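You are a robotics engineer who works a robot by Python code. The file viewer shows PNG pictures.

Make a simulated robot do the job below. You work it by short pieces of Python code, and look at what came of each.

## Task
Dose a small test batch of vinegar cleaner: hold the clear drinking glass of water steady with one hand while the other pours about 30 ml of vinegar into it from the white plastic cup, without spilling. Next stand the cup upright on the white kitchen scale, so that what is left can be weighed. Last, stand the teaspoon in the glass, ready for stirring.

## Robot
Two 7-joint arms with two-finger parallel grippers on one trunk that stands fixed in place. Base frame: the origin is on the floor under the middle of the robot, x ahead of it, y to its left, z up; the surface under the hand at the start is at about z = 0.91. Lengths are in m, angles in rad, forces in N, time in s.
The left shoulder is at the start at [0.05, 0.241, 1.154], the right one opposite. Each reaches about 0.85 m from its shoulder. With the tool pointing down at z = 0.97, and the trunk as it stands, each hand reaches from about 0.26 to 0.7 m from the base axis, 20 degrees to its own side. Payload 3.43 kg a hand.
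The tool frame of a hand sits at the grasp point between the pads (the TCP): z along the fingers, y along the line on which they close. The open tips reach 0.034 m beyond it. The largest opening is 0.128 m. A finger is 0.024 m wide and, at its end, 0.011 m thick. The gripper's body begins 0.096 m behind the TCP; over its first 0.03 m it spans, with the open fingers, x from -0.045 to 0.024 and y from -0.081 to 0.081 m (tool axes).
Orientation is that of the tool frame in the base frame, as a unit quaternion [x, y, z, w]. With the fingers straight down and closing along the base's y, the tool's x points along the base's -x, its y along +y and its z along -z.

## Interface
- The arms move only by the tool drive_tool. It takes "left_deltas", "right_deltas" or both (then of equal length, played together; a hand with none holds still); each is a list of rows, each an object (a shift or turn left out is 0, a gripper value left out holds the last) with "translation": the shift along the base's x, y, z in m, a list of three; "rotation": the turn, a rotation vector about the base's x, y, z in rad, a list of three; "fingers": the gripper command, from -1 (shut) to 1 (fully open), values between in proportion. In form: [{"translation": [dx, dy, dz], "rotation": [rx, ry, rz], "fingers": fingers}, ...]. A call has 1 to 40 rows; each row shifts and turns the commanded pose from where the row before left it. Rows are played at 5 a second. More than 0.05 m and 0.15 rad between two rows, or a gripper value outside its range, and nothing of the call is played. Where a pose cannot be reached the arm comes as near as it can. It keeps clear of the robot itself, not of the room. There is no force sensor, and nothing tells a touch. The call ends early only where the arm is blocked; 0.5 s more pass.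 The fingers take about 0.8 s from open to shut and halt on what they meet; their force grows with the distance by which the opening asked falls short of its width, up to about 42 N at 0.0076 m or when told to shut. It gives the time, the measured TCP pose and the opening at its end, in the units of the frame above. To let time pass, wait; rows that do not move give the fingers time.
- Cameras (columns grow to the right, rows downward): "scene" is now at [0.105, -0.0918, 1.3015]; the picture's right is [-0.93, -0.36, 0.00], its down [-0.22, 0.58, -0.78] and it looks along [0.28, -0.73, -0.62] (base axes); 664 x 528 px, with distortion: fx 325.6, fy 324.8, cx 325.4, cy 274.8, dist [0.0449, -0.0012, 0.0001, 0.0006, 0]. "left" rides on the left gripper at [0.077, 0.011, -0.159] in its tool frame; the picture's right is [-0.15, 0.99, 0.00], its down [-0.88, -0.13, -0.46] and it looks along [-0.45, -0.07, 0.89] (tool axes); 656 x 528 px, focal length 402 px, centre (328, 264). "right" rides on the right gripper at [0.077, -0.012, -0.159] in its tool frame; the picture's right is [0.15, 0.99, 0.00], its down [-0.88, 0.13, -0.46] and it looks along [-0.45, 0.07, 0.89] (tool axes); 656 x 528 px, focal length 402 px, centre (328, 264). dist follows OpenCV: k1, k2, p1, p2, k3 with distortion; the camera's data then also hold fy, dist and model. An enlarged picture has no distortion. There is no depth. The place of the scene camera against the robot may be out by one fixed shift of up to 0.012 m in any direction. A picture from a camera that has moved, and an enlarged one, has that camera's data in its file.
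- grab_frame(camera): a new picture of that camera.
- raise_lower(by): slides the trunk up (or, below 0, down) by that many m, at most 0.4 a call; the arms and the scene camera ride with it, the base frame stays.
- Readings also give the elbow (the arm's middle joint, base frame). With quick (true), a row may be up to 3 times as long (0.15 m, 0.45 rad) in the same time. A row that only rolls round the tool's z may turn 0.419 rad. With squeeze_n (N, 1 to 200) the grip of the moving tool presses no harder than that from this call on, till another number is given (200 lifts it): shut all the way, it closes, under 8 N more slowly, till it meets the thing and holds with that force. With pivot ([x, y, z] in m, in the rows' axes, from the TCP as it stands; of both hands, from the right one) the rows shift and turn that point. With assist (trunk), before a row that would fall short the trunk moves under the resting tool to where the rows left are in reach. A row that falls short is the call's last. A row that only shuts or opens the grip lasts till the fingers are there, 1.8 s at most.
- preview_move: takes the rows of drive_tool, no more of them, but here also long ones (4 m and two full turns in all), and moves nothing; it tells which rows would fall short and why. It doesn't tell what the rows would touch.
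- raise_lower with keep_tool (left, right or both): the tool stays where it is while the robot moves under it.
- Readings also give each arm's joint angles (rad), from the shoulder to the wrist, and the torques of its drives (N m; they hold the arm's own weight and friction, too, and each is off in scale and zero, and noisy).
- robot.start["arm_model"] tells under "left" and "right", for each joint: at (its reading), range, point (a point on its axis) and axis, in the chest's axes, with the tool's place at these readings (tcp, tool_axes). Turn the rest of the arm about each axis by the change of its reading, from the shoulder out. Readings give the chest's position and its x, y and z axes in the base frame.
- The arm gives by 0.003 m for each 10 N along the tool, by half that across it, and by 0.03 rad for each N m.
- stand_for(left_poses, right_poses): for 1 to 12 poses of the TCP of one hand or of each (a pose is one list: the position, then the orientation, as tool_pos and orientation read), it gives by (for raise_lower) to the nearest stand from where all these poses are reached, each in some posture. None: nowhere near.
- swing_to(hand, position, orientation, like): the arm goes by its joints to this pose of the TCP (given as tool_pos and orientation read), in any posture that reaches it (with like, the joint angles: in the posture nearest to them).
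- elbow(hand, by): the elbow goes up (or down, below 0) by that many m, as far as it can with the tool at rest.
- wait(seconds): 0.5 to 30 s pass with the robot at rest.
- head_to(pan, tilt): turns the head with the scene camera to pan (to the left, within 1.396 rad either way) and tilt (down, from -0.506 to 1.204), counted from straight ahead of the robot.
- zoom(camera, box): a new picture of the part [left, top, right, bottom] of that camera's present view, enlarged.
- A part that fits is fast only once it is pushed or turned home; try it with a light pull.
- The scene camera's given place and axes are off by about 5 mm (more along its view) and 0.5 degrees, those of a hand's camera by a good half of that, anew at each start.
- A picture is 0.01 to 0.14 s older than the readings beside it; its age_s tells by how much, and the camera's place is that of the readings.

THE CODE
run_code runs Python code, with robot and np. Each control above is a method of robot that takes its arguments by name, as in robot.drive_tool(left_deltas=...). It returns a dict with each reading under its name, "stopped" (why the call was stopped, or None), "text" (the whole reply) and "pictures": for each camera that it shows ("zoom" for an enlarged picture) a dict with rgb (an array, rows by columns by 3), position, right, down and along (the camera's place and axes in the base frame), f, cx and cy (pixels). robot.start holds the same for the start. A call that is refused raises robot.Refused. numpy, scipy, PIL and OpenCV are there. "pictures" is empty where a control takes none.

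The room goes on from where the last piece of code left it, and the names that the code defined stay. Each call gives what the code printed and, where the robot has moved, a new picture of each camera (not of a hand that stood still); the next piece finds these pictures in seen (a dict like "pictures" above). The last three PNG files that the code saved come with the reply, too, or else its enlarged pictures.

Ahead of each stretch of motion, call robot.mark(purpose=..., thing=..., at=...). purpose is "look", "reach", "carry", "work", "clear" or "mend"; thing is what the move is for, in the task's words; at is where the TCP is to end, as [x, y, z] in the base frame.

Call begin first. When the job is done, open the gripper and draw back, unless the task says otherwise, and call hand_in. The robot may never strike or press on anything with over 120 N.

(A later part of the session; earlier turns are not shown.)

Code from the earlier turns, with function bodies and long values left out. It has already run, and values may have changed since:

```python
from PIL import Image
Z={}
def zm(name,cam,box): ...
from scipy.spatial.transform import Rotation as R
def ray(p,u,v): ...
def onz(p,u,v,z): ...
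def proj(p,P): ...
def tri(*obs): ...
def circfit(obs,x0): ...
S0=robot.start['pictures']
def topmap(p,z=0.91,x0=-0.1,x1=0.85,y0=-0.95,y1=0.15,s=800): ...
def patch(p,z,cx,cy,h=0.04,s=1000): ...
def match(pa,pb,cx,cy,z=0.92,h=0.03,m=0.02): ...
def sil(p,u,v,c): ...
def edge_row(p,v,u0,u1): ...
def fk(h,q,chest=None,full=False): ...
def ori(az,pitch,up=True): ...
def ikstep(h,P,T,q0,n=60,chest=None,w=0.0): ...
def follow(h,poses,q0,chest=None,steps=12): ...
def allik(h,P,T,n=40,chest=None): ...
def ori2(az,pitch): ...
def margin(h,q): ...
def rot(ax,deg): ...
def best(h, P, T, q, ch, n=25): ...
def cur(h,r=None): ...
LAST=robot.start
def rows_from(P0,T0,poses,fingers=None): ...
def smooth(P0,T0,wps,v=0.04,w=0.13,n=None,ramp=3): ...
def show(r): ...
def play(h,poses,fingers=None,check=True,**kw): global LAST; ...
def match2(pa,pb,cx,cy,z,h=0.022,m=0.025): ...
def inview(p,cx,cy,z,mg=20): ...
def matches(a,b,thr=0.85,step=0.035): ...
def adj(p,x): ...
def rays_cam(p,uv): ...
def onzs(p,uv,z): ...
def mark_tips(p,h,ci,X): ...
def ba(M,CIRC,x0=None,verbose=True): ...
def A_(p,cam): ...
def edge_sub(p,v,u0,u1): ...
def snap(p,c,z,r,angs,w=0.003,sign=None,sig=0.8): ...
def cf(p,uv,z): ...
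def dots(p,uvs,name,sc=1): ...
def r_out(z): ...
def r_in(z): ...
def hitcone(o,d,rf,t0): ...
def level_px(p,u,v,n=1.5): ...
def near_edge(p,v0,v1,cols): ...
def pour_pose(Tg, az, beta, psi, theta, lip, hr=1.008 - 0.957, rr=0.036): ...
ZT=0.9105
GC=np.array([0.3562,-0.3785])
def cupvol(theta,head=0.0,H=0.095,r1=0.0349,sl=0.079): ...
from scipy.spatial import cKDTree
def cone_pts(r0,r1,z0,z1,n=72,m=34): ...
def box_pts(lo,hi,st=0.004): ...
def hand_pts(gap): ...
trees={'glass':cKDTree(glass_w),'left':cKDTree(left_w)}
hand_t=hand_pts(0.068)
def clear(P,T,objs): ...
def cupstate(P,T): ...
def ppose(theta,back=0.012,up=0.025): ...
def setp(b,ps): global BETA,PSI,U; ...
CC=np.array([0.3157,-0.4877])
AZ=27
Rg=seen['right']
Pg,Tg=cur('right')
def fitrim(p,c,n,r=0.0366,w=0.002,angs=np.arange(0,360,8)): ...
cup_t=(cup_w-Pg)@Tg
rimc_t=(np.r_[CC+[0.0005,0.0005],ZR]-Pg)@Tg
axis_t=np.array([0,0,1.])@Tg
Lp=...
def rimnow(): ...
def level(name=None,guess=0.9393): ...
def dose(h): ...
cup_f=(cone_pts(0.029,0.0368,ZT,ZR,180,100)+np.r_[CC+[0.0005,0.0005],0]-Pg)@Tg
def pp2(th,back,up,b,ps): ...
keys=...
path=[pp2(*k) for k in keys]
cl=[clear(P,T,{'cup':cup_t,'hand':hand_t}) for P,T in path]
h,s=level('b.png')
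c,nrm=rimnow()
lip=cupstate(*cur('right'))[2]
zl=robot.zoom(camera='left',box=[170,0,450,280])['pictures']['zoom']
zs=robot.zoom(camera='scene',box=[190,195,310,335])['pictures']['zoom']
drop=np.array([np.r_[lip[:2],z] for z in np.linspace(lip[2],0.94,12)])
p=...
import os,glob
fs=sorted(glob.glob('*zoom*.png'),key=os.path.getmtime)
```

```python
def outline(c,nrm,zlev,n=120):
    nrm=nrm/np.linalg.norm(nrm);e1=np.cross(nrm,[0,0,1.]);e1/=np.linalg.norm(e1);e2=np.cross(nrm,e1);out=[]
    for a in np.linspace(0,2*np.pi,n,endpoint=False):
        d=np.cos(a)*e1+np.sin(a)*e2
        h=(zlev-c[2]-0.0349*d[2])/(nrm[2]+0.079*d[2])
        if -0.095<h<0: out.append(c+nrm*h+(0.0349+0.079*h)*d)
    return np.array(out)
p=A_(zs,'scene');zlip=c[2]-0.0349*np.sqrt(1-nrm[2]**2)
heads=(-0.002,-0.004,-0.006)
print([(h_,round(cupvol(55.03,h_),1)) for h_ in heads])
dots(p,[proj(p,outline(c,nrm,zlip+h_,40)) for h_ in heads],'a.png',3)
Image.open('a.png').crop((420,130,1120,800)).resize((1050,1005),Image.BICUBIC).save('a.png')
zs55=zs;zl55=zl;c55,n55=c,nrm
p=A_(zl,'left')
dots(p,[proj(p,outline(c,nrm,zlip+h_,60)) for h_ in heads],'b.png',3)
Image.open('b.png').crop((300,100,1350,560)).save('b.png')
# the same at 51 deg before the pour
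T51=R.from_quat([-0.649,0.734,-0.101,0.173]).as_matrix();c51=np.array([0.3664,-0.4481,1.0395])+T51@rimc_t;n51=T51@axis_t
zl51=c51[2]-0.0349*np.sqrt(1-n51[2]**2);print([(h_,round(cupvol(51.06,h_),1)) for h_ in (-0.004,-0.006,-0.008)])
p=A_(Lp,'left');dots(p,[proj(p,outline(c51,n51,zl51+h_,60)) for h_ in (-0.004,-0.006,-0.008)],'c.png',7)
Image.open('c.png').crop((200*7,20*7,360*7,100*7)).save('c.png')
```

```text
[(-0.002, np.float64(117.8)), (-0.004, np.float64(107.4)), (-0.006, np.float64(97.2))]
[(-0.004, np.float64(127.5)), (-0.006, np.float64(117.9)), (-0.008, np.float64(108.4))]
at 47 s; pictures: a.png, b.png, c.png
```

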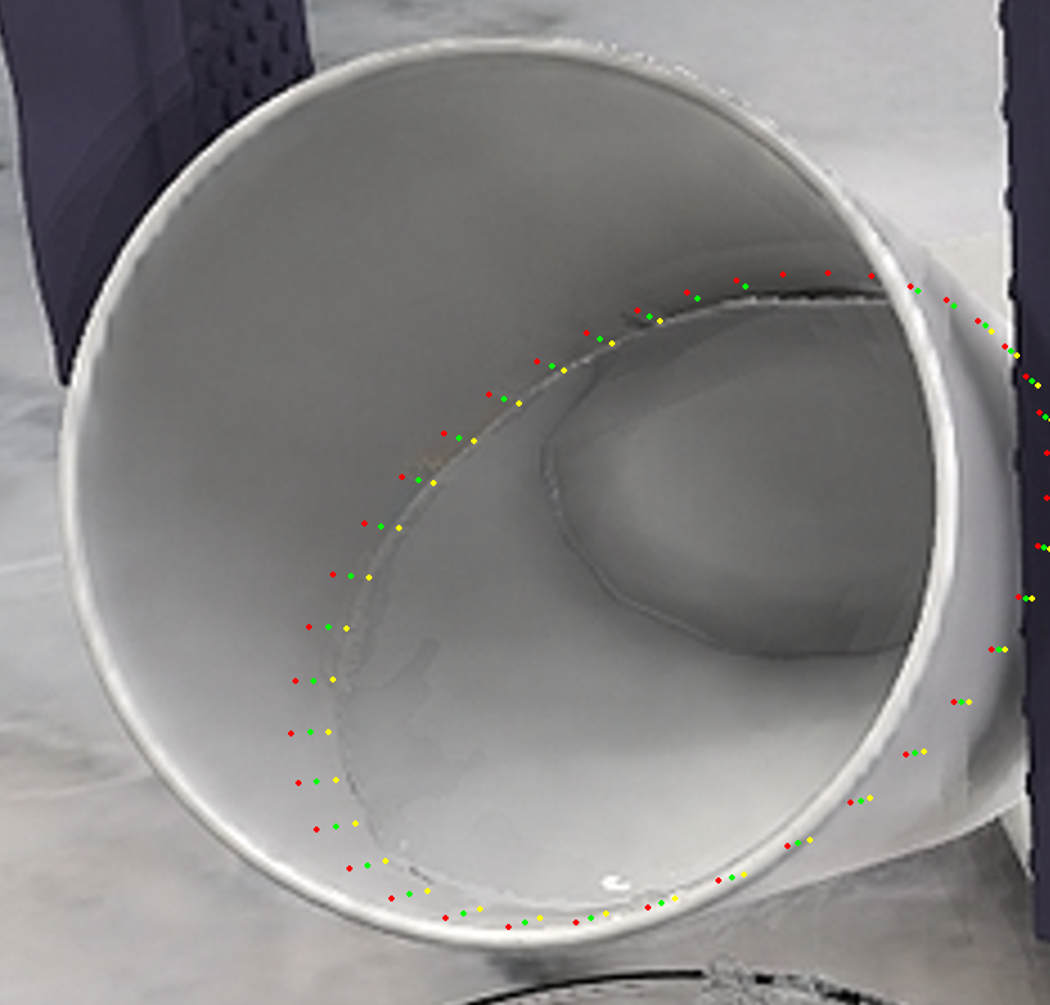

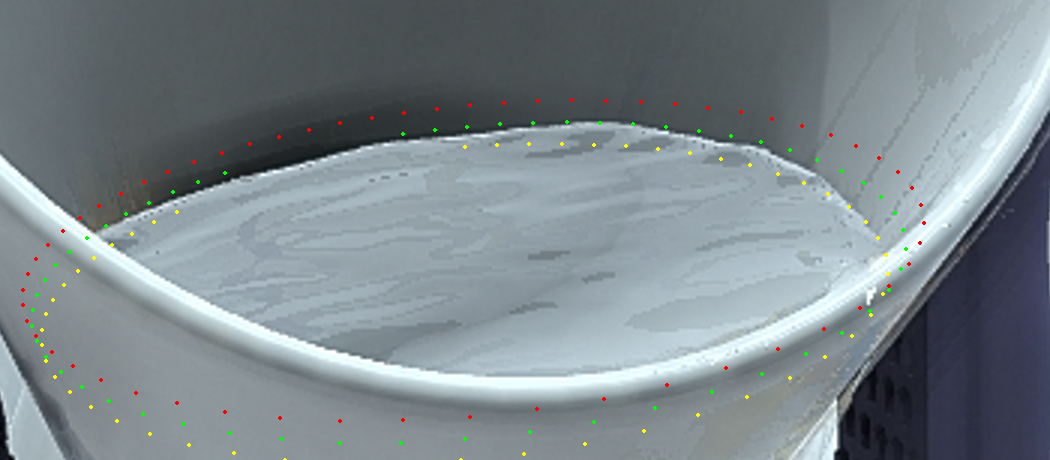

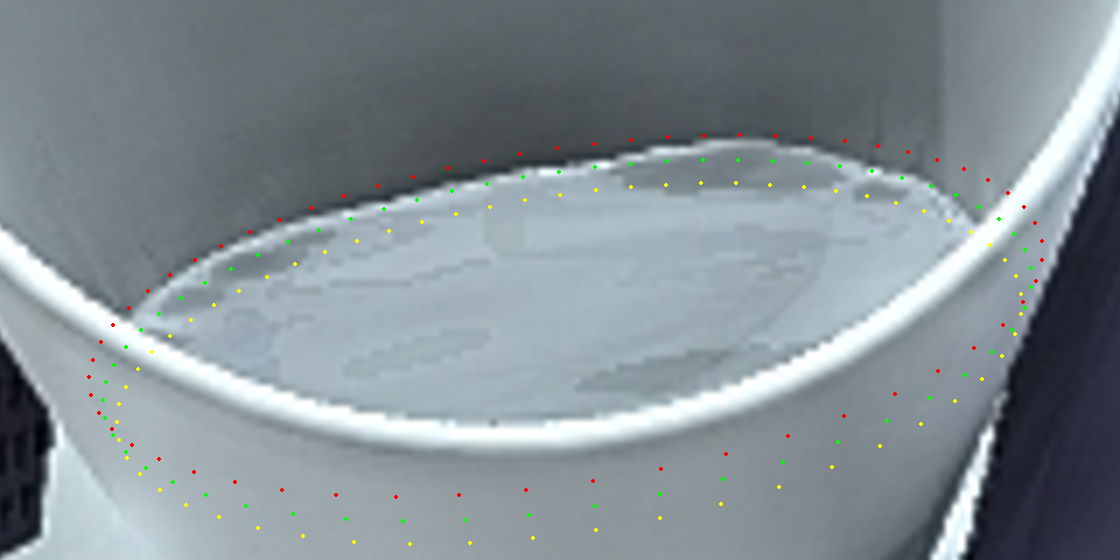

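```python
from scipy.interpolate import RegularGridInterpolator
thg=np.arange(46,76,1.0);hg=np.arange(-0.012,0.016,0.001)
def cupvol2(theta,head,H=0.095,r1=0.0349,sl=0.079):
    h=np.linspace(-H,0,400);r=r1+sl*h;s,c_=np.sin(np.radians(theta)),np.cos(np.radians(theta))
    x0=np.clip((h*c_+r1*s-head)/s/r,-1,1)
    return np.trapezoid(r**2*(np.arccos(x0)-x0*np.sqrt(1-x0**2)),h)*1e6
VT=np.array([[cupvol2(t,h_) for h_ in hg] for t in thg])
def headof(th,Vv):
    i=int(np.clip(th-46,0,len(thg)-2));w=th-46-i;return np.interp(Vv,VT[i]*(1-w)+VT[i+1]*w,hg)
def sim(ths,V0=104,cq=0.58,h0=0.0,tau=0.08,T=None,th0=55):
    t=np.arange(0,(T or len(ths)*0.2+0.8),0.005);cmd=np.interp(t,np.arange(len(ths)+1)*0.2,[th0]+list(ths));th=th0;Vv=V0;Q=[];slow=0
    for c_ in cmd:
        th+=(c_-th)*0.005/tau;H=max(0,headof(th,Vv)-h0);q=cq*H*H*1e6;Vv-=q*0.005;Q.append(q);slow+=q*0.005*(q<10)
    return round(V0-Vv,1),round(max(Q),1),round(slow,1)
print('first pour',[sim([52,53.5,55,56.5,58,59.2,60]+[60.1]*33+[57,55],V0=122,cq=cq,h0=h0,th0=51) for cq,h0 in((0.58,0),(0.4,0),(0.8,0),(0.58,0.001))])
for ths in ([60,67.5,67.5,67.5,67.5,67.5,59.5,52],[60,68.3,68.3,68.3,68.3,60,52],[61,69,69,69,69,61,53],[62,70,70,70,62,54],[60,67,68,69,69,61,53]):
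    print(ths,[sim(ths,V0=v,cq=cq,h0=h0) for v,cq,h0 in((104,0.58,0),(104,0.4,0),(104,0.8,0),(108,0.58,0.001),(101,0.58,0))])
q0=np.array(LAST['right_joint angles'])
for b,ps in ((6,108),(9,114),(9,122),(12,122),(12,130)):
    seq=[pp2(55,-.01,.036,b,ps),pp2(69,-.004,.018,b,ps)]
    o=follow('right',seq,q0,None,5);print(b,ps,o[0][0],o[1][0],[clear(*s_,{'cup':cup_t,'hand':hand_t}) for s_ in seq])
```

```text
first pour [(np.float64(15.6), np.float64(6.2), np.float64(15.6)), (np.float64(13.9), np.float64(4.6), np.float64(13.9)), (np.float64(16.9), np.float64(8.0), np.float64(16.9)), (np.float64(10.4), np.float64(3.6), np.float64(10.4))]
[60, 67.5, 67.5, 67.5, 67.5, 67.5, 59.5, 52] [(np.float64(18.3), np.float64(26.6), np.float64(0.9)), (np.float64(14.6), np.float64(19.6), np.float64(1.1)), (np.float64(21.8), np.float64(34.2), np.float64(0.8)), (np.float64(17.2), np.float64(24.8), np.float64(1.0)), (np.float64(16.3), np.float64(23.5), np.float64(1.0))]
[60, 68.3, 68.3, 68.3, 68.3, 60, 52] [(np.float64(18.2), np.float64(31.4), np.float64(0.8)), (np.float64(14.3), np.float64(23.2), np.float64(1.0)), (np.float64(21.9), np.float64(40.3), np.float64(0.7)), (np.float64(17.2), np.float64(29.5), np.float64(0.8)), (np.float64(16.3), np.float64(28.2), np.float64(0.8))]
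[61, 69, 69, 69, 69, 61, 53] [(np.float64(20.9), np.float64(35.7), np.float64(0.8)), (np.float64(16.5), np.float64(26.5), np.float64(1.0)), (np.float64(24.8), np.float64(45.6), np.float64(0.7)), (np.float64(19.7), np.float64(33.7), np.float64(0.8)), (np.float64(18.9), np.float64(32.3), np.float64(0.8))]
[62, 70, 70, 70, 62, 54] [(np.float64(20.2), np.float64(42.3), np.float64(0.8)), (np.float64(15.8), np.float64(31.6), np.float64(0.9)), (np.float64(24.3), np.float64(53.7), np.float64(0.7)), (np.float64(19.1), np.float64(40.1), np.float64(0.8)), (np.float64(18.3), np.float64(38.7), np.float64(0.8))]
[60, 67, 68, 69, 69, 61, 53] [(np.float64(18.7), np.float64(28.7), np.float64(0.8)), (np.float64(14.7), np.float64(22.7), np.float64(1.0)), (np.float64(22.5), np.float64(35.4), np.float64(0.8)), (np.float64(17.6), np.float64(27.4), np.float64(0.9)), (np.float64(16.7), np.float64(26.4), np.float64(0.9))]
6 108 [ 1.663  1.472 -1.247  1.944  1.721 -1.865 -1.327] [ 1.669  1.447 -1.266  2.111  1.52  -1.904 -1.225] [{'cup_z': 0.986, 'cup-glass': 0.005, 'cup-left': 0.034, 'hand_z': 1.007, 'hand-glass': 0.009, 'hand-left': 0.037}, {'cup_z': 0.99, 'cup-glass': 0.004, 'cup-left': 0.035, 'hand_z': 1.0, 'hand-glass': 0.015, 'hand-left': 0.034}]
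9 114 [ 1.658  1.491 -1.243  1.952  1.725 -1.82  -1.411] [ 1.659  1.487 -1.254  2.134  1.518 -1.831 -1.315] [{'cup_z': 0.986, 'cup-glass': 0.005, 'cup-left': 0.032, 'hand_z': 1.005, 'hand-glass': 0.007, 'hand-left': 0.038}, {'cup_z': 0.99, 'cup-glass': 0.004, 'cup-left': 0.033, 'hand_z': 0.998, 'hand-glass': 0.014, 'hand-left': 0.035}]
9 122 [ 1.654  1.469 -1.244  1.924  1.733 -1.818 -1.552] [ 1.654  1.493 -1.251  2.122  1.529 -1.792 -1.462] [{'cup_z': 0.986, 'cup-glass': 0.005, 'cup-left': 0.028, 'hand_z': 1.005, 'hand-glass': 0.007, 'hand-left': 0.037}, {'cup_z': 0.99, 'cup-glass': 0.004, 'cup-left': 0.031, 'hand_z': 0.998, 'hand-glass': 0.014, 'hand-left': 0.034}]
12 122 [ 1.651  1.504 -1.241  1.947  1.74  -1.773 -1.534] [ 1.65   1.53  -1.247  2.145  1.531 -1.743 -1.447] [{'cup_z': 0.986, 'cup-glass': 0.005, 'cup-left': 0.028, 'hand_z': 1.003, 'hand-glass': 0.005, 'hand-left': 0.039}, {'cup_z': 0.99, 'cup-glass': 0.004, 'cup-left': 0.031, 'hand_z': 0.996, 'hand-glass': 0.012, 'hand-left': 0.036}]
12 130 [ 1.646  1.479 -1.242  1.917  1.753 -1.775 -1.674] [ 1.645  1.533 -1.245  2.127  1.553 -1.705 -1.596] [{'cup_z': 0.986, 'cup-glass': 0.005, 'cup-left': 0.025, 'hand_z': 1.003, 'hand-glass': 0.005, 'hand-left': 0.038}, {'cup_z': 0.99, 'cup-glass': 0.004, 'cup-left': 0.029, 'hand_z': 0.996, 'hand-glass': 0.012, 'hand-left': 0.035}]
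at 47 s; pictures: none, as the robot has not moved
```

```python
def upfor(th,back,cl=0.0038):
    lo,hi_=0.008,0.05
    for _ in range(12):
        m=(lo+hi_)/2;P,T=ppose(th,back,m);W=cup_f@T.T+P
        k=np.hypot(*(W[:,:2]-GC).T);sel=(k>0.036)&(k<0.0405)
        if (W[sel,2].min()-1.001)*np.sin(np.radians(th))<cl: lo=m
        else: hi_=m
    return hi_
setp(6.5,109)
plan=[(62.2,-0.009),(70.6,-0.006),(70.6,-0.006),(70.6,-0.007),(62.2,-0.010),(54,-0.011)]
print(sim([a for a,_ in plan]))
path=[ppose(th,b,upfor(th,b)) for th,b in plan]
for (P,T) in path: print(cupstate(P,T),clear(P,T,{'cup':cup_f,'hand':hand_t}))
rows=rows_from(*cur('right'),path);print([round(float(np.linalg.norm(r_['rotation'])),3) for r_ in rows])
cl=[clear(P,T,{'cup':cup_f,'hand':hand_t}) for P,T in path]
assert min(min(c['cup-glass'],c['hand-glass']) for c in cl)>=0.003
robot.mark(purpose='work',thing='white plastic cup',at=path[-1][0].tolist())
t0=LAST['time_s']
r=play('right',path)
if r:
    print(cupstate(*cur('right')))
    g=robot.grab_frame(camera='left');Image.fromarray(g['pictures']['left']['rgb']).save('a.png')
```

```text
(np.float64(22.1), np.float64(46.5), np.float64(0.7))
(62.2, 109.0, array([ 0.353, -0.37 ,  1.027])) {'cup_z': 0.987, 'cup-glass': 0.004, 'cup-left': 0.034, 'hand_z': 1.003, 'hand-glass': 0.01, 'hand-left': 0.035}
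(70.6, 109.0, array([ 0.354, -0.373,  1.018])) {'cup_z': 0.992, 'cup-glass': 0.004, 'cup-left': 0.035, 'hand_z': 1.0, 'hand-glass': 0.014, 'hand-left': 0.035}
(70.6, 109.0, array([ 0.354, -0.373,  1.018])) {'cup_z': 0.992, 'cup-glass': 0.004, 'cup-left': 0.035, 'hand_z': 1.0, 'hand-glass': 0.014, 'hand-left': 0.035}
(70.6, 109.0, array([ 0.354, -0.372,  1.018])) {'cup_z': 0.992, 'cup-glass': 0.004, 'cup-left': 0.035, 'hand_z': 1.001, 'hand-glass': 0.013, 'hand-left': 0.035}
(62.2, 109.0, array([ 0.353, -0.369,  1.028])) {'cup_z': 0.988, 'cup-glass': 0.004, 'cup-left': 0.034, 'hand_z': 1.003, 'hand-glass': 0.009, 'hand-left': 0.036}
(54.0, 109.0, array([ 0.353, -0.368,  1.038])) {'cup_z': 0.985, 'cup-glass': 0.004, 'cup-left': 0.033, 'hand_z': 1.006, 'hand-glass': 0.008, 'hand-left': 0.037}
[0.126, 0.147, 0.0, 0.0, 0.147, 0.143]
left [0.3556, -0.3707, 0.97] [-0.549, 0.55, -0.444, -0.446] gap 0.0758 q [1.353, -0.225, -1.792, 1.318, -0.71, -0.016, -1.023] elbow [0.3398, 0.1543, 1.0881]
right [0.3711, -0.4222, 1.045] [0.793, -0.607, 0.02, -0.047] gap 0.0671 q [1.634, 1.484, -1.223, 1.943, 1.735, -1.847, -1.344] elbow [0.0945, -0.5488, 1.1627]
t 48.4 stopped None chest [-0.0003, -0.0003, 1.156]
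err [0.    0.001 0.   ] [ 0.004 -0.003 -0.003]
(53.81, 109.0, array([ 0.353, -0.367,  1.038]))
at 49 s; pictures: scene, a.png
```

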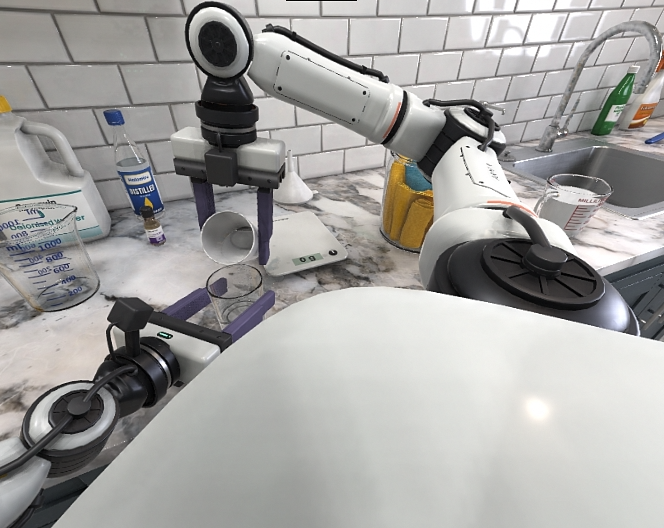

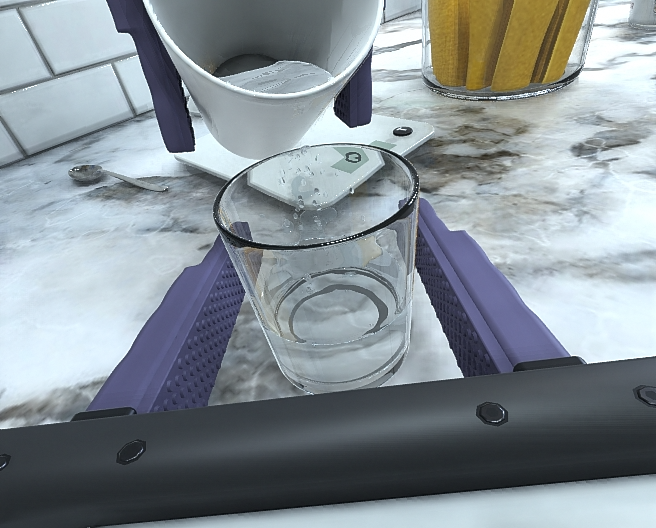

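```python
h,s=level('b.png');print(h,s,dose(h))
c,nrm=rimnow();zlip=c[2]-0.0349*np.sqrt(1-nrm[2]**2)
zl=robot.zoom(camera='left',box=[170,0,450,280])['pictures']['zoom'];zs=robot.zoom(camera='scene',box=[190,195,310,335])['pictures']['zoom']
heads=(-0.007,-0.009,-0.011);print([(h_,round(cupvol2(53.81,h_),1)) for h_ in heads])
p=A_(zl,'left');dots(p,[proj(p,outline(c,nrm,zlip+h_,60)) for h_ in heads]+[fitrim(p,c,nrm,angs=np.arange(0,360,20))],'a.png',2)
Image.fromarray(zs['rgb']).save('c.png')
```

```text
0.9502999999999985 11.245674781307883 36.73507661688558
[(-0.007, np.float64(98.9)), (-0.009, np.float64(89.2)), (-0.011, np.float64(80.0))]
at 49 s; pictures: b.png, a.png, c.png
```

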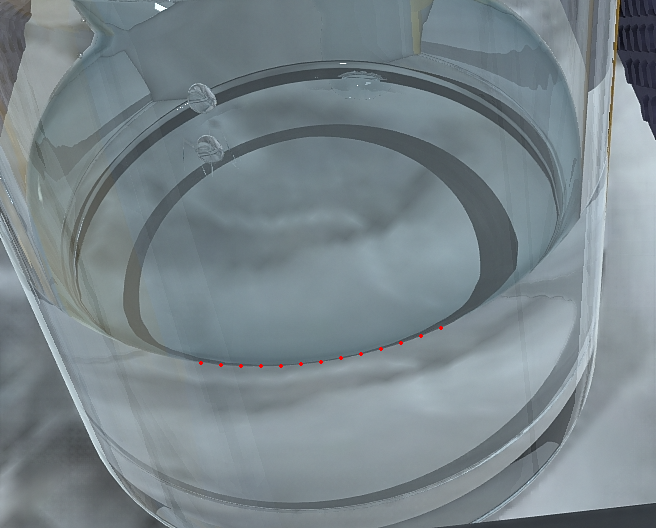

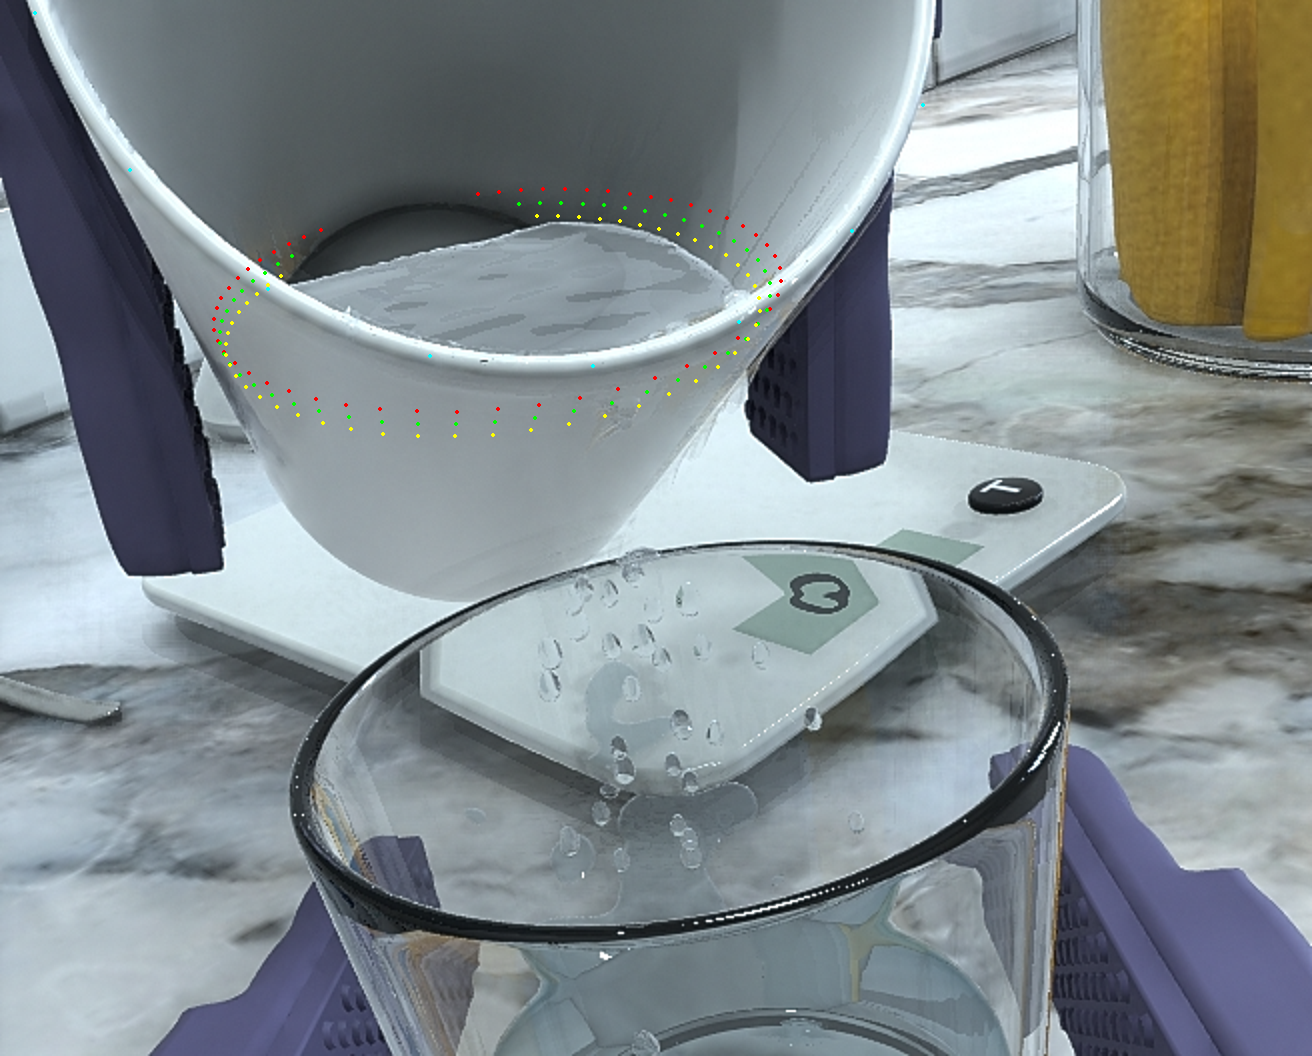

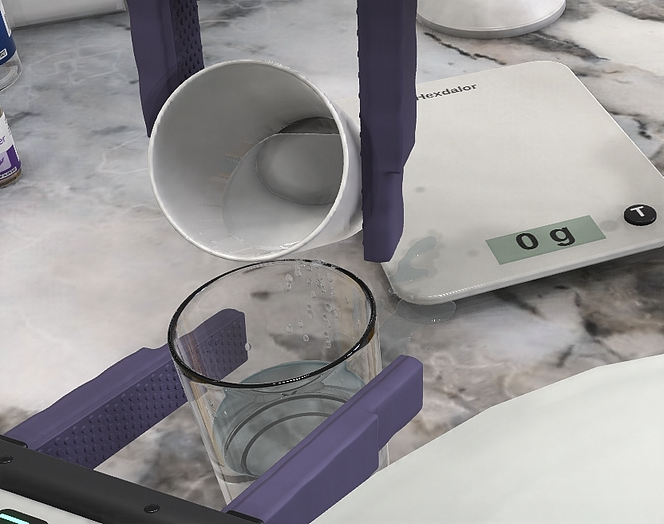

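```python
for i in range(3):
    h,s=level('b.png');print(h,s,dose(h))
print(robot.zoom(camera='left',box=[200,135,440,400])['text'])
ps=A_(Z['s_all'],'scene');cs=np.array([onz(ps,u,v,0.926)[:2] for u,v in ((298,297),(220,135),(430,90),(546,238))]);print(cs,cs.mean(0))
pr=A_(S0['right'],'right');print([onz(pr,u,v,0.926) for u,v in ((302,98),(52,95),(166,208))])
```

```text
0.9502999999999985 10.615451849183733 36.73507661688558
0.9502999999999985 10.59729553642902 36.73507661688558
0.9502999999999985 10.526667024017224 36.73507661688558
1.99 times; it has an f, cx and cy of its own
[[ 0.364 -0.484]
 [ 0.514 -0.634]
 [ 0.397 -0.76 ]
 [ 0.246 -0.596]] [ 0.38  -0.618]
[array([ 0.364, -0.488,  0.926]), array([ 0.401, -0.752,  0.926]), array([ 0.512, -0.636,  0.926])]
at 49 s; pictures: b.png
```

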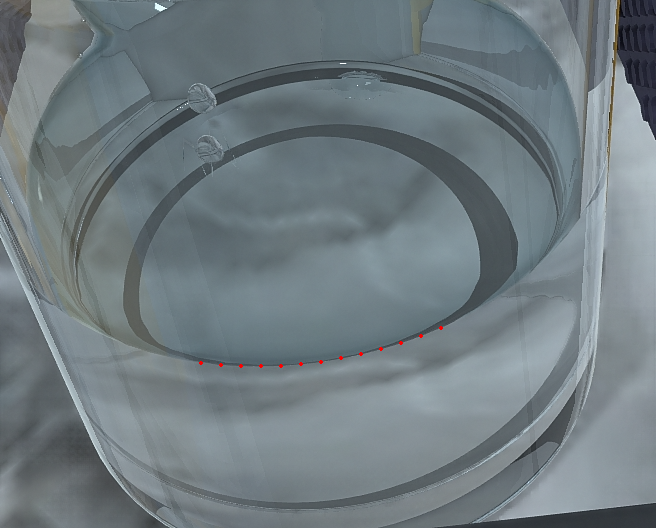

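```python
Rn=robot.grab_frame(camera='right')['pictures']['right']
a=Image.fromarray(Rg['rgb']).crop((210,80,450,380)).resize((600,750),Image.BICUBIC);b=Image.fromarray(Rn['rgb']).crop((210,80,450,380)).resize((600,750),Image.BICUBIC)
Image.fromarray(np.hstack([a,b])).save('a.png')
SCc=np.array([0.385,-0.623]);ZS=0.926
base_t=(np.r_[CC+[0.0005,0.0005],ZT]-Pg)@Tg
def cupT(th,haz):
    ps=haz+6.5;Uu=np.array([np.cos(np.radians(ps)),np.sin(np.radians(ps)),0])
    return rot([-Uu[1],Uu[0],0],th)@rot([0,0,1],haz-AZ)@Tg
Ts=cupT(0,-20);Ps=np.r_[SCc,ZS]-Ts@base_t;print(Ps)
P1,T1=cur('right')
wps=[(np.array([0.377,-0.445,1.052]),cupT(42,95)),(np.array([0.385,-0.49,1.055]),cupT(24,68)),(np.array([0.386,-0.56,1.045]),cupT(6,22)),(Ps+[0,0.004,0.03],cupT(0,-14)),(Ps+[0,0,0.008],Ts)]
path=smooth(P1,T1,wps,v=0.022,w=0.125,ramp=3)
trees['jar']=cKDTree(cone_pts(0.088,0.088,ZT,1.11)+[0.14,-0.772,0])
cl=[clear(P,T,{'cup':cup_t,'hand':hand_t}) for P,T in path];print(len(path),{k:min(c[k] for c in cl) for k in cl[0]},[cupstate(*a)[0] for a in path])
o=follow('right',path,np.array(LAST['right_joint angles']),None,1)
for q,e in o[::4]+[o[-1]]: print(q,round(e,4),fk('right',q,None,True)[2][[3,5]].ravel())
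print(robot.preview_move(right_deltas=rows_from(P1,T1,path))['text'])
ps=A_(S0['scene'],'scene');print('jar rim',cf(ps,[(388,152),(405,140),(440,134),(420,165),(440,168)],1.08),cf(ps,[(388,152),(405,140),(440,134),(420,165),(440,168)],1.06))
```

```text
[ 0.382 -0.622  0.982]
23 {'cup_z': 0.934, 'cup-glass': 0.006, 'cup-left': 0.034, 'cup-jar': 0.162, 'hand_z': 0.961, 'hand-glass': 0.009, 'hand-left': 0.038, 'hand-jar': 0.02} [52.82, 49.85, 44.9, 40.05, 36.18, 32.27, 28.37, 24.5, 21.88, 19.38, 16.82, 14.23, 11.61, 9.01, 6.47, 5.1, 3.97, 2.82, 1.66, 0.5, 0.0, 0.0, 0.0]
[ 1.637  1.479 -1.22   1.919  1.748 -1.853 -1.345] 0.0001 [ 0.096 -0.548  1.164  0.352 -0.44   1.28 ]
[ 1.613  1.534 -1.226  1.647  1.929 -1.803 -1.323] 0.0 [ 0.08  -0.55   1.162  0.358 -0.537  1.276]
[ 1.577  1.68  -1.266  1.549  2.09  -1.605 -1.154] 0.0 [ 0.035 -0.551  1.16   0.315 -0.609  1.251]
[ 1.565  1.902 -1.361  1.668  2.152 -1.242 -0.924] 0.0 [-0.033 -0.54   1.159  0.249 -0.627  1.22 ]
[ 1.514  2.08  -1.44   1.844  2.026 -0.827 -0.555] 0.0 [-0.084 -0.521  1.164  0.203 -0.609  1.186]
[ 1.238  2.143 -1.455  2.034  1.274 -0.418  0.457] 0.0 [-0.092 -0.512  1.206  0.196 -0.564  1.14 ]
[ 1.296  2.122 -1.525  2.057  1.055 -0.456  0.671] 0.0 [-0.09  -0.515  1.194  0.2   -0.555  1.125]
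every row is in reach
jar rim (array([ 0.129, -0.833,  0.114]), np.float64(0.00010364370559109992)) (array([ 0.132, -0.901,  0.125]), np.float64(0.00010360613775117766))
at 49 s; pictures: scene, a.png
```

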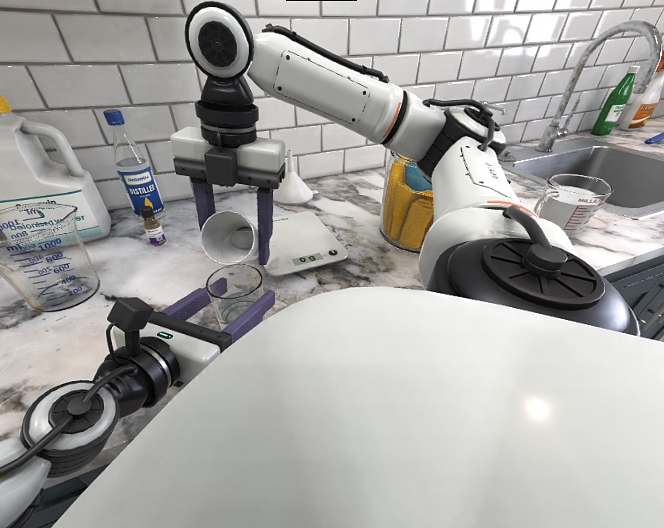

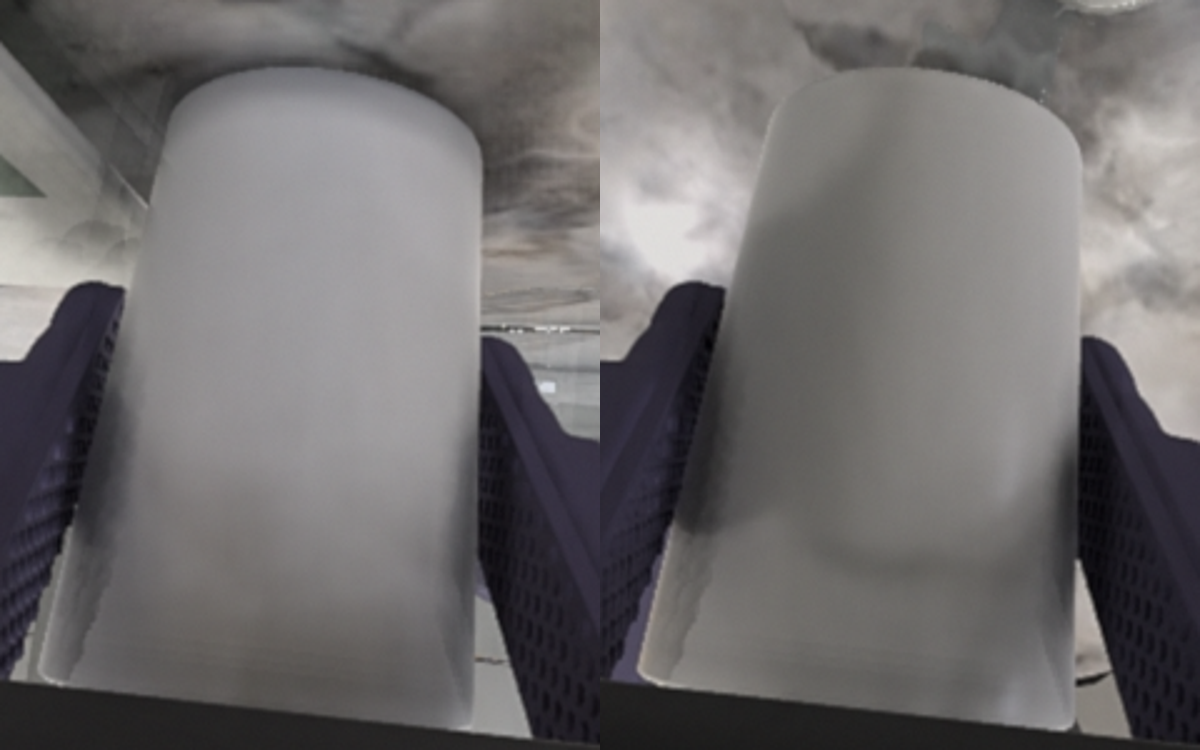

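```python
Ts=cupT(0,-22);Ps=np.r_[SCc,ZS]-Ts@base_t
wps=[(np.array([0.377,-0.443,1.053]),cupT(42,90)),(np.array([0.386,-0.478,1.057]),cupT(24,52)),(np.array([0.388,-0.545,1.045]),cupT(6,6)),(Ps+[0,0.004,0.028],cupT(0,-18)),(Ps+[0,0,0.006],Ts)]
path=smooth(P1,T1,wps,v=0.022,w=0.125,ramp=3)+[(Ps+[0,0,0.002],Ts),(Ps+[0,0,-0.0005],Ts)]
cl=[clear(P,T,{'cup':cup_t,'hand':hand_t}) for P,T in path];mn={k:min(c[k] for c in cl) for k in cl[0]};print(len(path),mn)
if mn['hand-jar']>0.04 and mn['cup-glass']>0.004 and mn['hand-glass']>0.006:
    robot.mark(purpose='carry',thing='white plastic cup',at=Ps.tolist())
    r=play('right',path)
    h,s=level('b.png');print(h,s,dose(h))
    z=zm('c','scene',[235,170,375,290])
```

```text
25 {'cup_z': 0.926, 'cup-glass': 0.005, 'cup-left': 0.034, 'cup-jar': 0.162, 'hand_z': 0.952, 'hand-glass': 0.009, 'hand-left': 0.037, 'hand-jar': 0.056}
left [0.3557, -0.3707, 0.9699] [-0.549, 0.549, -0.445, -0.446] gap 0.0758 q [1.422, -0.225, -1.799, 1.346, -0.538, -0.028, -1.126] elbow [0.346, 0.1542, 1.0862]
right [0.3829, -0.6236, 0.9837] [0.166, 0.872, -0.088, 0.453] gap 0.067 q [1.538, 2.122, -1.607, 2.068, 1.091, -0.623, 0.574] elbow [-0.0974, -0.5172, 1.1389]
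t 54.6 stopped None chest [-0.0002, 0.0008, 1.1342]
err [ 0.001 -0.002  0.002] [0.001 0.002 0.008]
0.9502999999999985 20.149786652615212 36.73507661688558
c {'position': array([ 0.105, -0.092,  1.282]), 'right': array([-0.934, -0.356,  0.   ]), 'down': array([-0.221,  0.581, -0.784]), 'along': array([ 0.279, -0.732, -0.621]), 'f': 1423.2, 'cx': 420.6, 'cy': 456.8, 'age_s': 0.028, 'rgb': (524, 664, 3)}
at 55 s; pictures: scene, right, b.png, c.png
```

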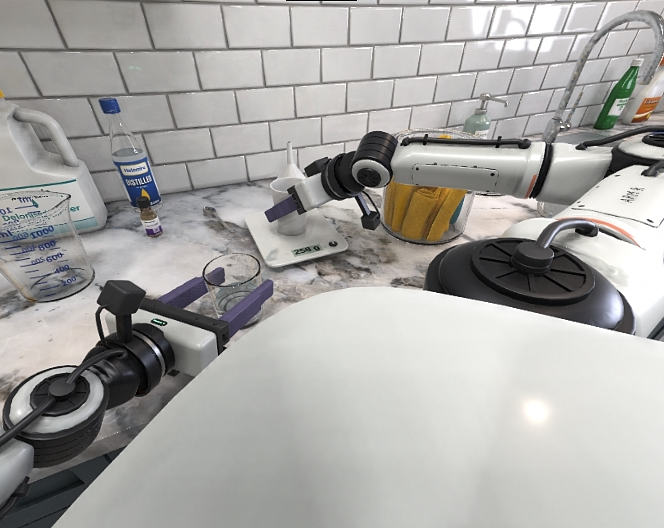

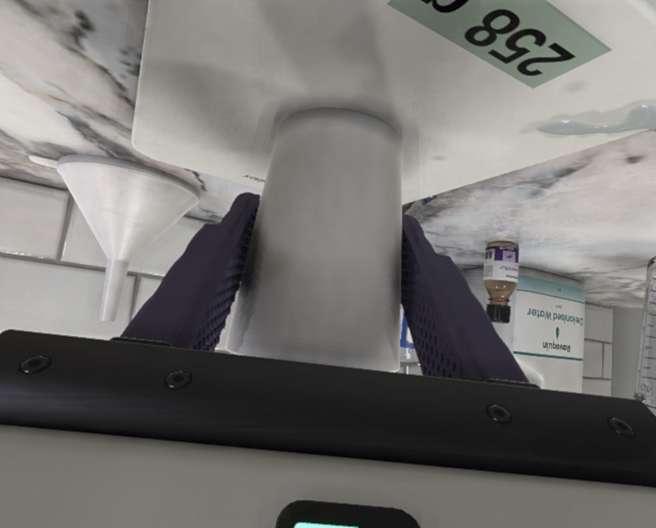

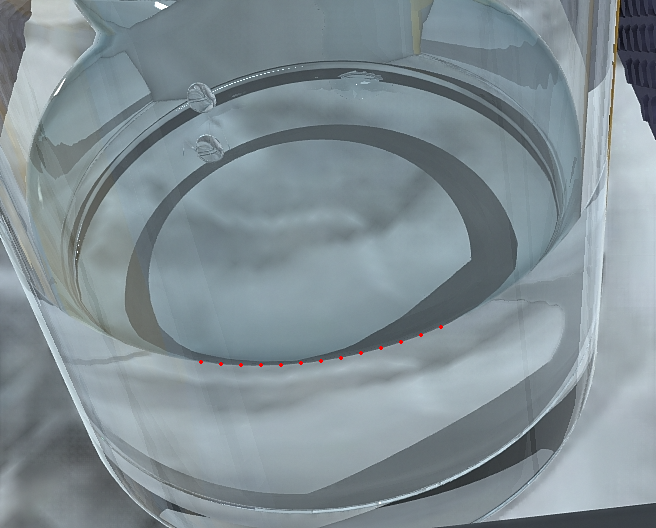

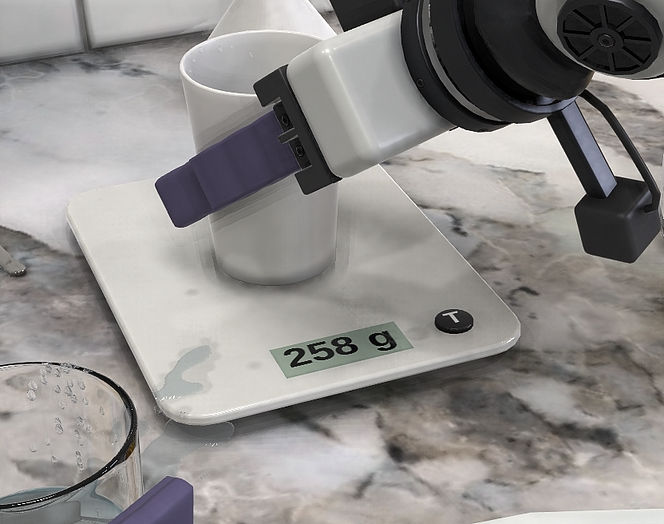

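```python
E,_=tri((A_(Z['l1_spoon'],'left'),578,338),(A_(Z['s_spoon'],'scene'),412,387),(A_(Z['tc'],'right'),436,260))
N,_=tri((A_(Z['l1_spoon'],'left'),232,250),(A_(Z['s_spoon'],'scene'),253,225))
Tp_,_=tri((A_(Z['l1_spoon'],'left'),72,256),(A_(Z['s_spoon'],'scene'),178,175))
D=(Tp_-E)*[1,1,0];D/=np.linalg.norm(D);print(E,N,Tp_,np.degrees(np.arctan2(D[1],D[0])),np.linalg.norm(Tp_-E))
nn=np.array([-D[1],D[0],0]);p=A_(Z['l1_spoon'],'left')
for uv in ((578,333),(545,338),(500,329),(450,315),(400,300),(350,284),(300,267),(250,253),(160,250),(72,256)):
    o,d=ray(p,*uv);P=o+d*((E-o)@nn)/(d@nn);print(uv,round(float((P-E)@D),4),round(float(P[2]),4))
SAZ=np.degrees(np.arctan2(D[1],D[0]))
TS=ori(SAZ,82,False);G=E+0.032*D;G[2]=ZT
PS=G-TS[:,2]*0.034+[0,0,0.0025]
P1,T1=cur('right')
wps=[(P1+[-0.008,0.003,0.05],T1),(P1+[0.0,0.0,0.1],ori(-23,45,False)),(np.array([0.46,-0.605,1.085]),ori(-26,64,False)),(PS+[-0.012,0.006,0.075],ori(SAZ,80,False))]
path=smooth(P1,T1,wps,v=0.026,w=0.12)
trees['cup']=cKDTree(cone_pts(0.029,0.0368,ZS,ZS+0.099)+[0.386,-0.625,0])
hp=hand_pts(0.1);print(len(path),[clear(P,T,{'h':hp})['h-cup'] for P,T in path],clear(PS,TS,{'h':hand_pts(0.03)}))
print(robot.preview_move(right_deltas=rows_from(P1,T1,path+[(PS,TS)]))['text'])
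o=follow('right',path+[(PS,TS)],np.array(LAST['right_joint angles']),np.array(LAST['chest position']),1)
for q,e in o[::3]+[o[-1]]: print(q,round(e,4),fk('right',q,np.array(LAST['chest position']),True)[2][[3,5]].ravel())
```

```text
[ 0.51  -0.586  0.912] [ 0.586 -0.626  0.924] [ 0.633 -0.652  0.918] -28.07161560762669 0.14007356387858516
(578, 333) -0.0017 0.9134
(545, 338) 0.0077 0.9115
(500, 329) 0.019 0.9123
(450, 315) 0.0314 0.9142
(400, 300) 0.0439 0.9163
(350, 284) 0.0564 0.9186
(300, 267) 0.069 0.9213
(250, 253) 0.0822 0.9233
(160, 250) 0.1101 0.9218
(72, 256) 0.1404 0.9181
14 [0.015, 0.014, 0.013, 0.013, 0.021, 0.029, 0.026, 0.028, 0.036, 0.043, 0.049, 0.053, 0.056, 0.057] {'h_z': 0.911, 'h-glass': 0.138, 'h-left': 0.149, 'h-jar': inf, 'h-cup': 0.047}
every row is in reach
[ 1.535  2.123 -1.589  2.067  1.11  -0.636  0.561] 0.0001 [-0.096 -0.515  1.139  0.202 -0.551  1.123]
[ 1.512  2.116 -1.348  2.054  1.326 -0.85   0.443] 0.0 [-0.094 -0.515  1.147  0.202 -0.551  1.191]
[ 1.405  1.754 -0.978  1.751  1.421 -1.412  0.421] 0.0001 [ 0.012 -0.548  1.152  0.286 -0.56   1.275]
[ 1.479  1.262 -0.875  1.288  1.204 -1.816  0.359] 0.0001 [ 0.159 -0.531  1.137  0.413 -0.563  1.296]
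[ 1.507  1.061 -0.941  0.967  1.136 -1.837  0.278] 0.0 [ 0.216 -0.503  1.135  0.481 -0.573  1.257]
[ 1.369  1.013 -0.946  0.853  1.148 -1.697  0.238] 0.0 [ 0.226 -0.495  1.11   0.505 -0.584  1.18 ]
at 55 s; pictures: scene
```

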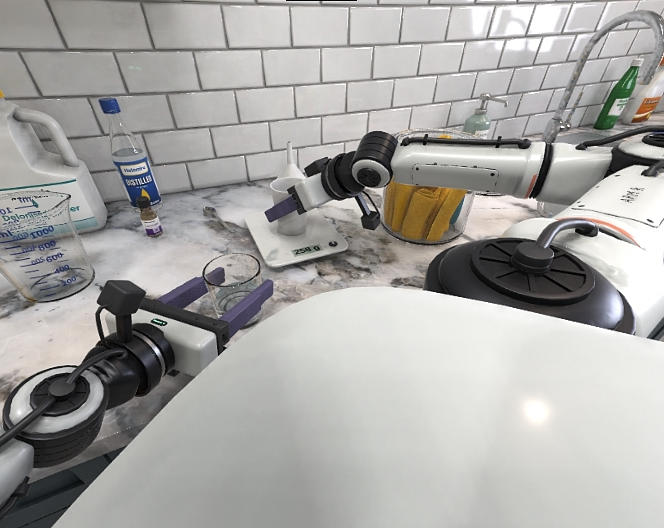

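```python
TS=ori(SAZ,86,False);G=E+0.035*D;G[2]=ZT;PS=G-TS[:,2]*0.034+[0,0,0.0015]
print(robot.preview_move(right_deltas=rows_from(P1,T1,path+[(PS,TS)]))['text'])
k=6
robot.mark(purpose='clear',thing='white plastic cup',at=path[k][0].tolist())
wps=[(P1+[-0.008,0.003,0.05],T1),(P1+[0.0,0.0,0.1],ori(-23,45,False)),(np.array([0.46,-0.605,1.085]),ori(-26,66,False)),(PS+[-0.006,0.003,0.055],ori(SAZ,84,False))]
path=smooth(P1,T1,wps,v=0.026,w=0.12)
r=play('right',[(P1,T1)],0.6,check=False)
if r['right_finger_gap']>0.09:
    gap=np.array([0.1024 if P[0]<0.44 else 0.035 for P,_ in path])
    print([clear(P,T,{'h':hand_pts(g)})['h-cup'] for (P,T),g in zip(path,gap)])
    robot.mark(purpose='reach',thing='teaspoon',at=PS.tolist())
    r=play('right',path,gap/0.064-1)
```

```text
every row is in reach
left [0.3557, -0.3706, 0.9699] [-0.549, 0.55, -0.444, -0.446] gap 0.0758 q [1.424, -0.225, -1.799, 1.347, -0.536, -0.03, -1.126] elbow [0.346, 0.1542, 1.0862]
right [0.382, -0.6232, 0.9809] [0.166, 0.872, -0.088, 0.453] gap 0.1022 q [1.539, 2.122, -1.616, 2.068, 1.08, -0.618, 0.581] elbow [-0.0974, -0.5172, 1.1389]
t 55.4 stopped None chest [-0.0002, 0.0007, 1.1341]
err [-0.001  0.    -0.003] [0. 0. 0.]
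[0.016, 0.015, 0.014, 0.014, 0.022, 0.029, 0.026, 0.027, 0.037, 0.05, 0.06, 0.066, 0.073, 0.077, 0.079]
left [0.3559, -0.3707, 0.9699] [-0.549, 0.55, -0.444, -0.446] gap 0.0758 q [1.388, -0.225, -1.796, 1.332, -0.557, -0.021, -1.143] elbow [0.3402, 0.1539, 1.0849]
right [0.5317, -0.5981, 1.0007] [0.243, 0.969, -0.013, 0.049] gap 0.0746 q [1.508, 0.956, -0.963, 0.747, 1.096, -1.806, 0.185] elbow [0.2436, -0.4858, 1.1435]
t 59.4 stopped None chest [-0.0003, 0.0008, 1.1456]
err [-0.001  0.001 -0.   ] [ 0.     0.004 -0.002]
at 60 s; pictures: scene, right
```

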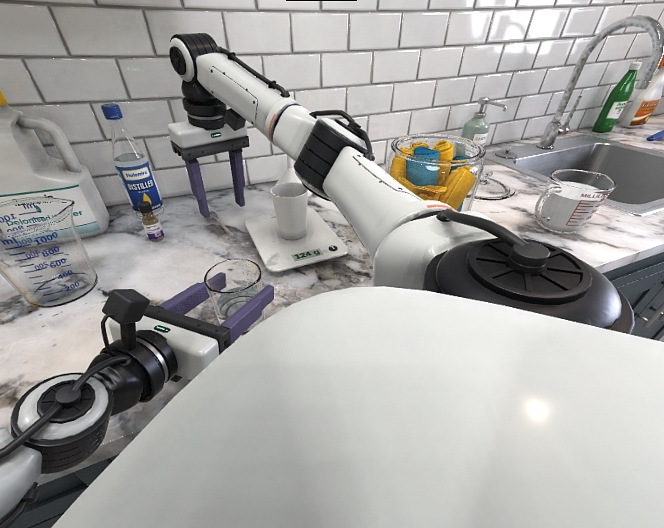

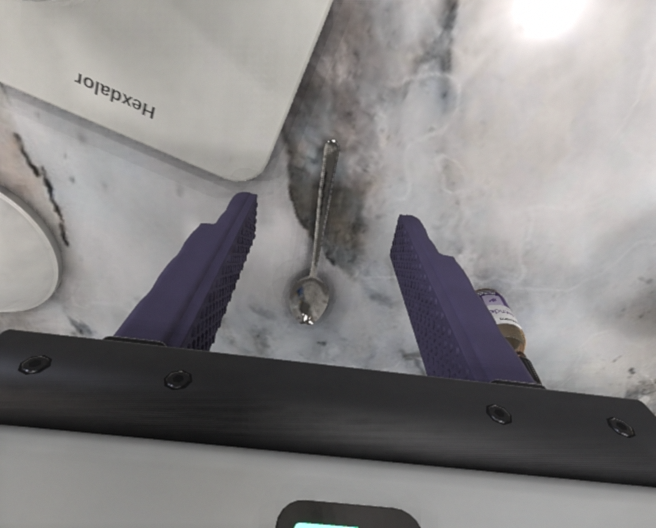

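```python
R3=seen['right'];p=zm('r3_spoon','right',[220,120,420,340]);p2=zm('r3_handle','right',[280,130,380,230])
pr=A_(Z['r3_spoon'],'right')
dots(pr,[proj(pr,np.array([E,N,Tp_,G+[0,0,0.004]]))],'a.png')
```

```text
r3_spoon {'position': array([ 0.445, -0.563,  1.152]), 'right': array([ 0.338,  0.941, -0.019]), 'down': array([ 0.792, -0.273,  0.546]), 'along': array([ 0.508, -0.2  , -0.838]), 'f': 964.9, 'cx': 347.2, 'cy': 345.6, 'age_s': 0.039, 'rgb': (528, 656, 3)}
r3_handle {'position': array([ 0.445, -0.563,  1.152]), 'right': array([ 0.338,  0.941, -0.019]), 'down': array([ 0.792, -0.273,  0.546]), 'along': array([ 0.508, -0.2  , -0.838]), 'f': 2122.9, 'cx': 317.4, 'cy': 707.5, 'age_s': 0.039, 'rgb': (528, 656, 3)}
at 61 s; pictures: r3_spoon.png, r3_handle.png, a.png
```

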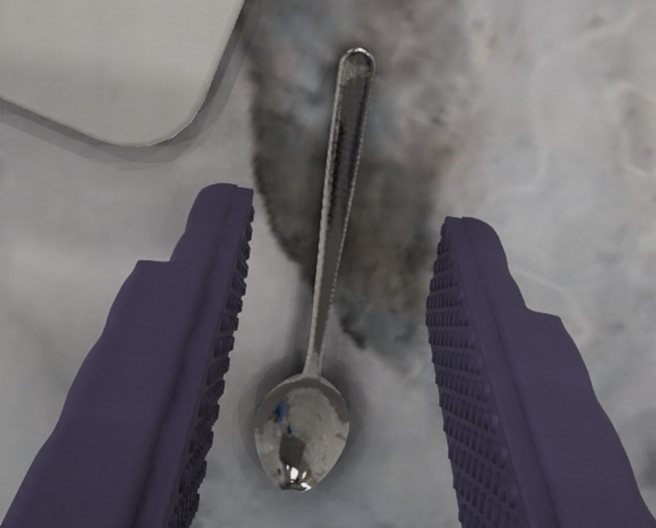

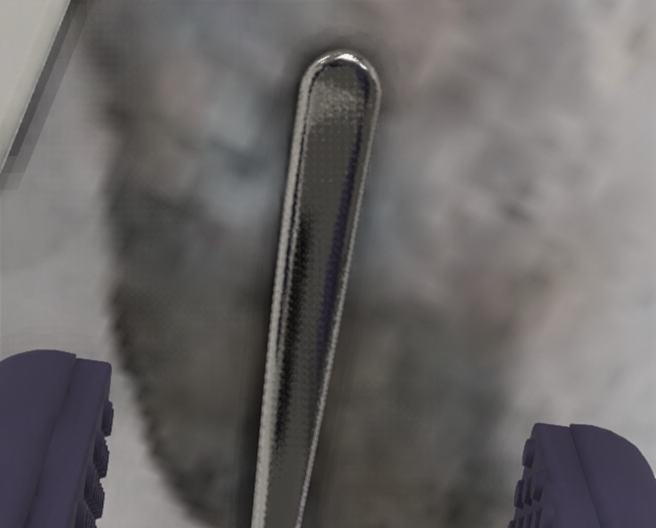

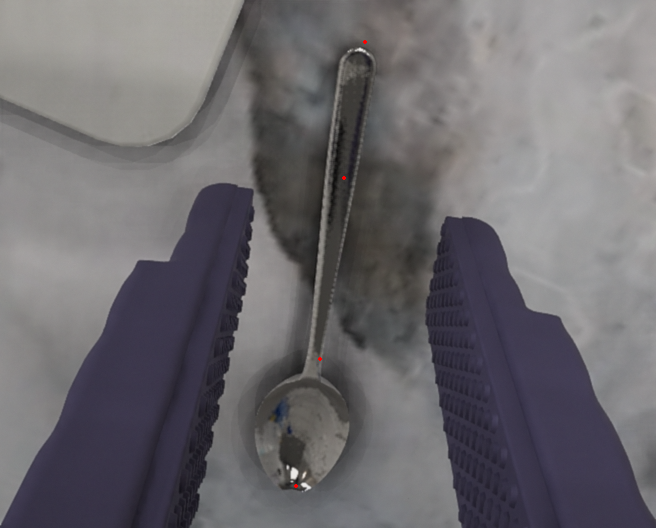

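```python
ph=A_(Z['r3_handle'],'right')
a=onz(ph,343,80,0.912);b=onz(ph,278,520,0.9185);print(a,b,np.degrees(np.arctan2(*(b-a)[[1,0]])))
D=(b-a)*[1,1,0];D/=np.linalg.norm(D);SAZ=np.degrees(np.arctan2(D[1],D[0]))
E=onz(ph,345,50,0.913);Tp_=onz(pr,295,491,0.918)
G=E+0.034*D;G[2]=ZT;TS=ori(SAZ,86,False);PS=G-TS[:,2]*0.034;PS[2]=0.9457;print(E,Tp_,G,PS)
path=smooth(*cur('right'),[(PS+[-0.001,0.0005,0.012],TS),(PS,TS)],v=0.013,ramp=3)
robot.mark(purpose='reach',thing='teaspoon',at=PS.tolist())
r=play('right',path,0.026/0.064-1,squeeze_n=200)
p=zm('a','left',[60,120,200,225]);p=zm('b','right',[260,130,400,290])
```

```text
[ 0.514 -0.589  0.912] [ 0.56  -0.614  0.918] -27.871499637730913
[ 0.51  -0.588  0.913] [ 0.635 -0.653  0.918] [ 0.54  -0.604  0.91 ] [ 0.538 -0.603  0.946]
left [0.3558, -0.3707, 0.9699] [-0.549, 0.55, -0.444, -0.446] gap 0.0758 q [1.388, -0.225, -1.796, 1.332, -0.557, -0.021, -1.143] elbow [0.3432, 0.1518, 1.0843]
right [0.539, -0.604, 0.9467] [0.242, 0.97, -0.008, 0.034] gap 0.0262 q [1.426, 0.911, -0.956, 0.635, 1.098, -1.714, 0.138] elbow [0.2532, -0.476, 1.1232]
t 62.8 stopped None chest [-0.0002, 0.0008, 1.1456]
err [ 0.001 -0.001  0.001] [ 0.001 -0.001 -0.003]
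a {'position': array([ 0.345, -0.23 ,  1.078]), 'right': array([-0.989,  0.031, -0.143]), 'down': array([ 0.13 ,  0.628, -0.767]), 'along': array([ 0.066, -0.777, -0.626]), 'f': 1883.9, 'cx': 1255.8, 'cy': 692.7, 'age_s': 0.032, 'rgb': (528, 656, 3)}
b {'position': array([ 0.454, -0.57 ,  1.1  ]), 'right': array([ 0.339,  0.941, -0.011]), 'down': array([ 0.807, -0.284,  0.518]), 'along': array([ 0.484, -0.184, -0.856]), 'f': 1326.8, 'cx': 321.4, 'cy': 442.2, 'age_s': 0.041, 'rgb': (528, 656, 3)}
at 63 s; pictures: scene, right, a.png, b.png
```

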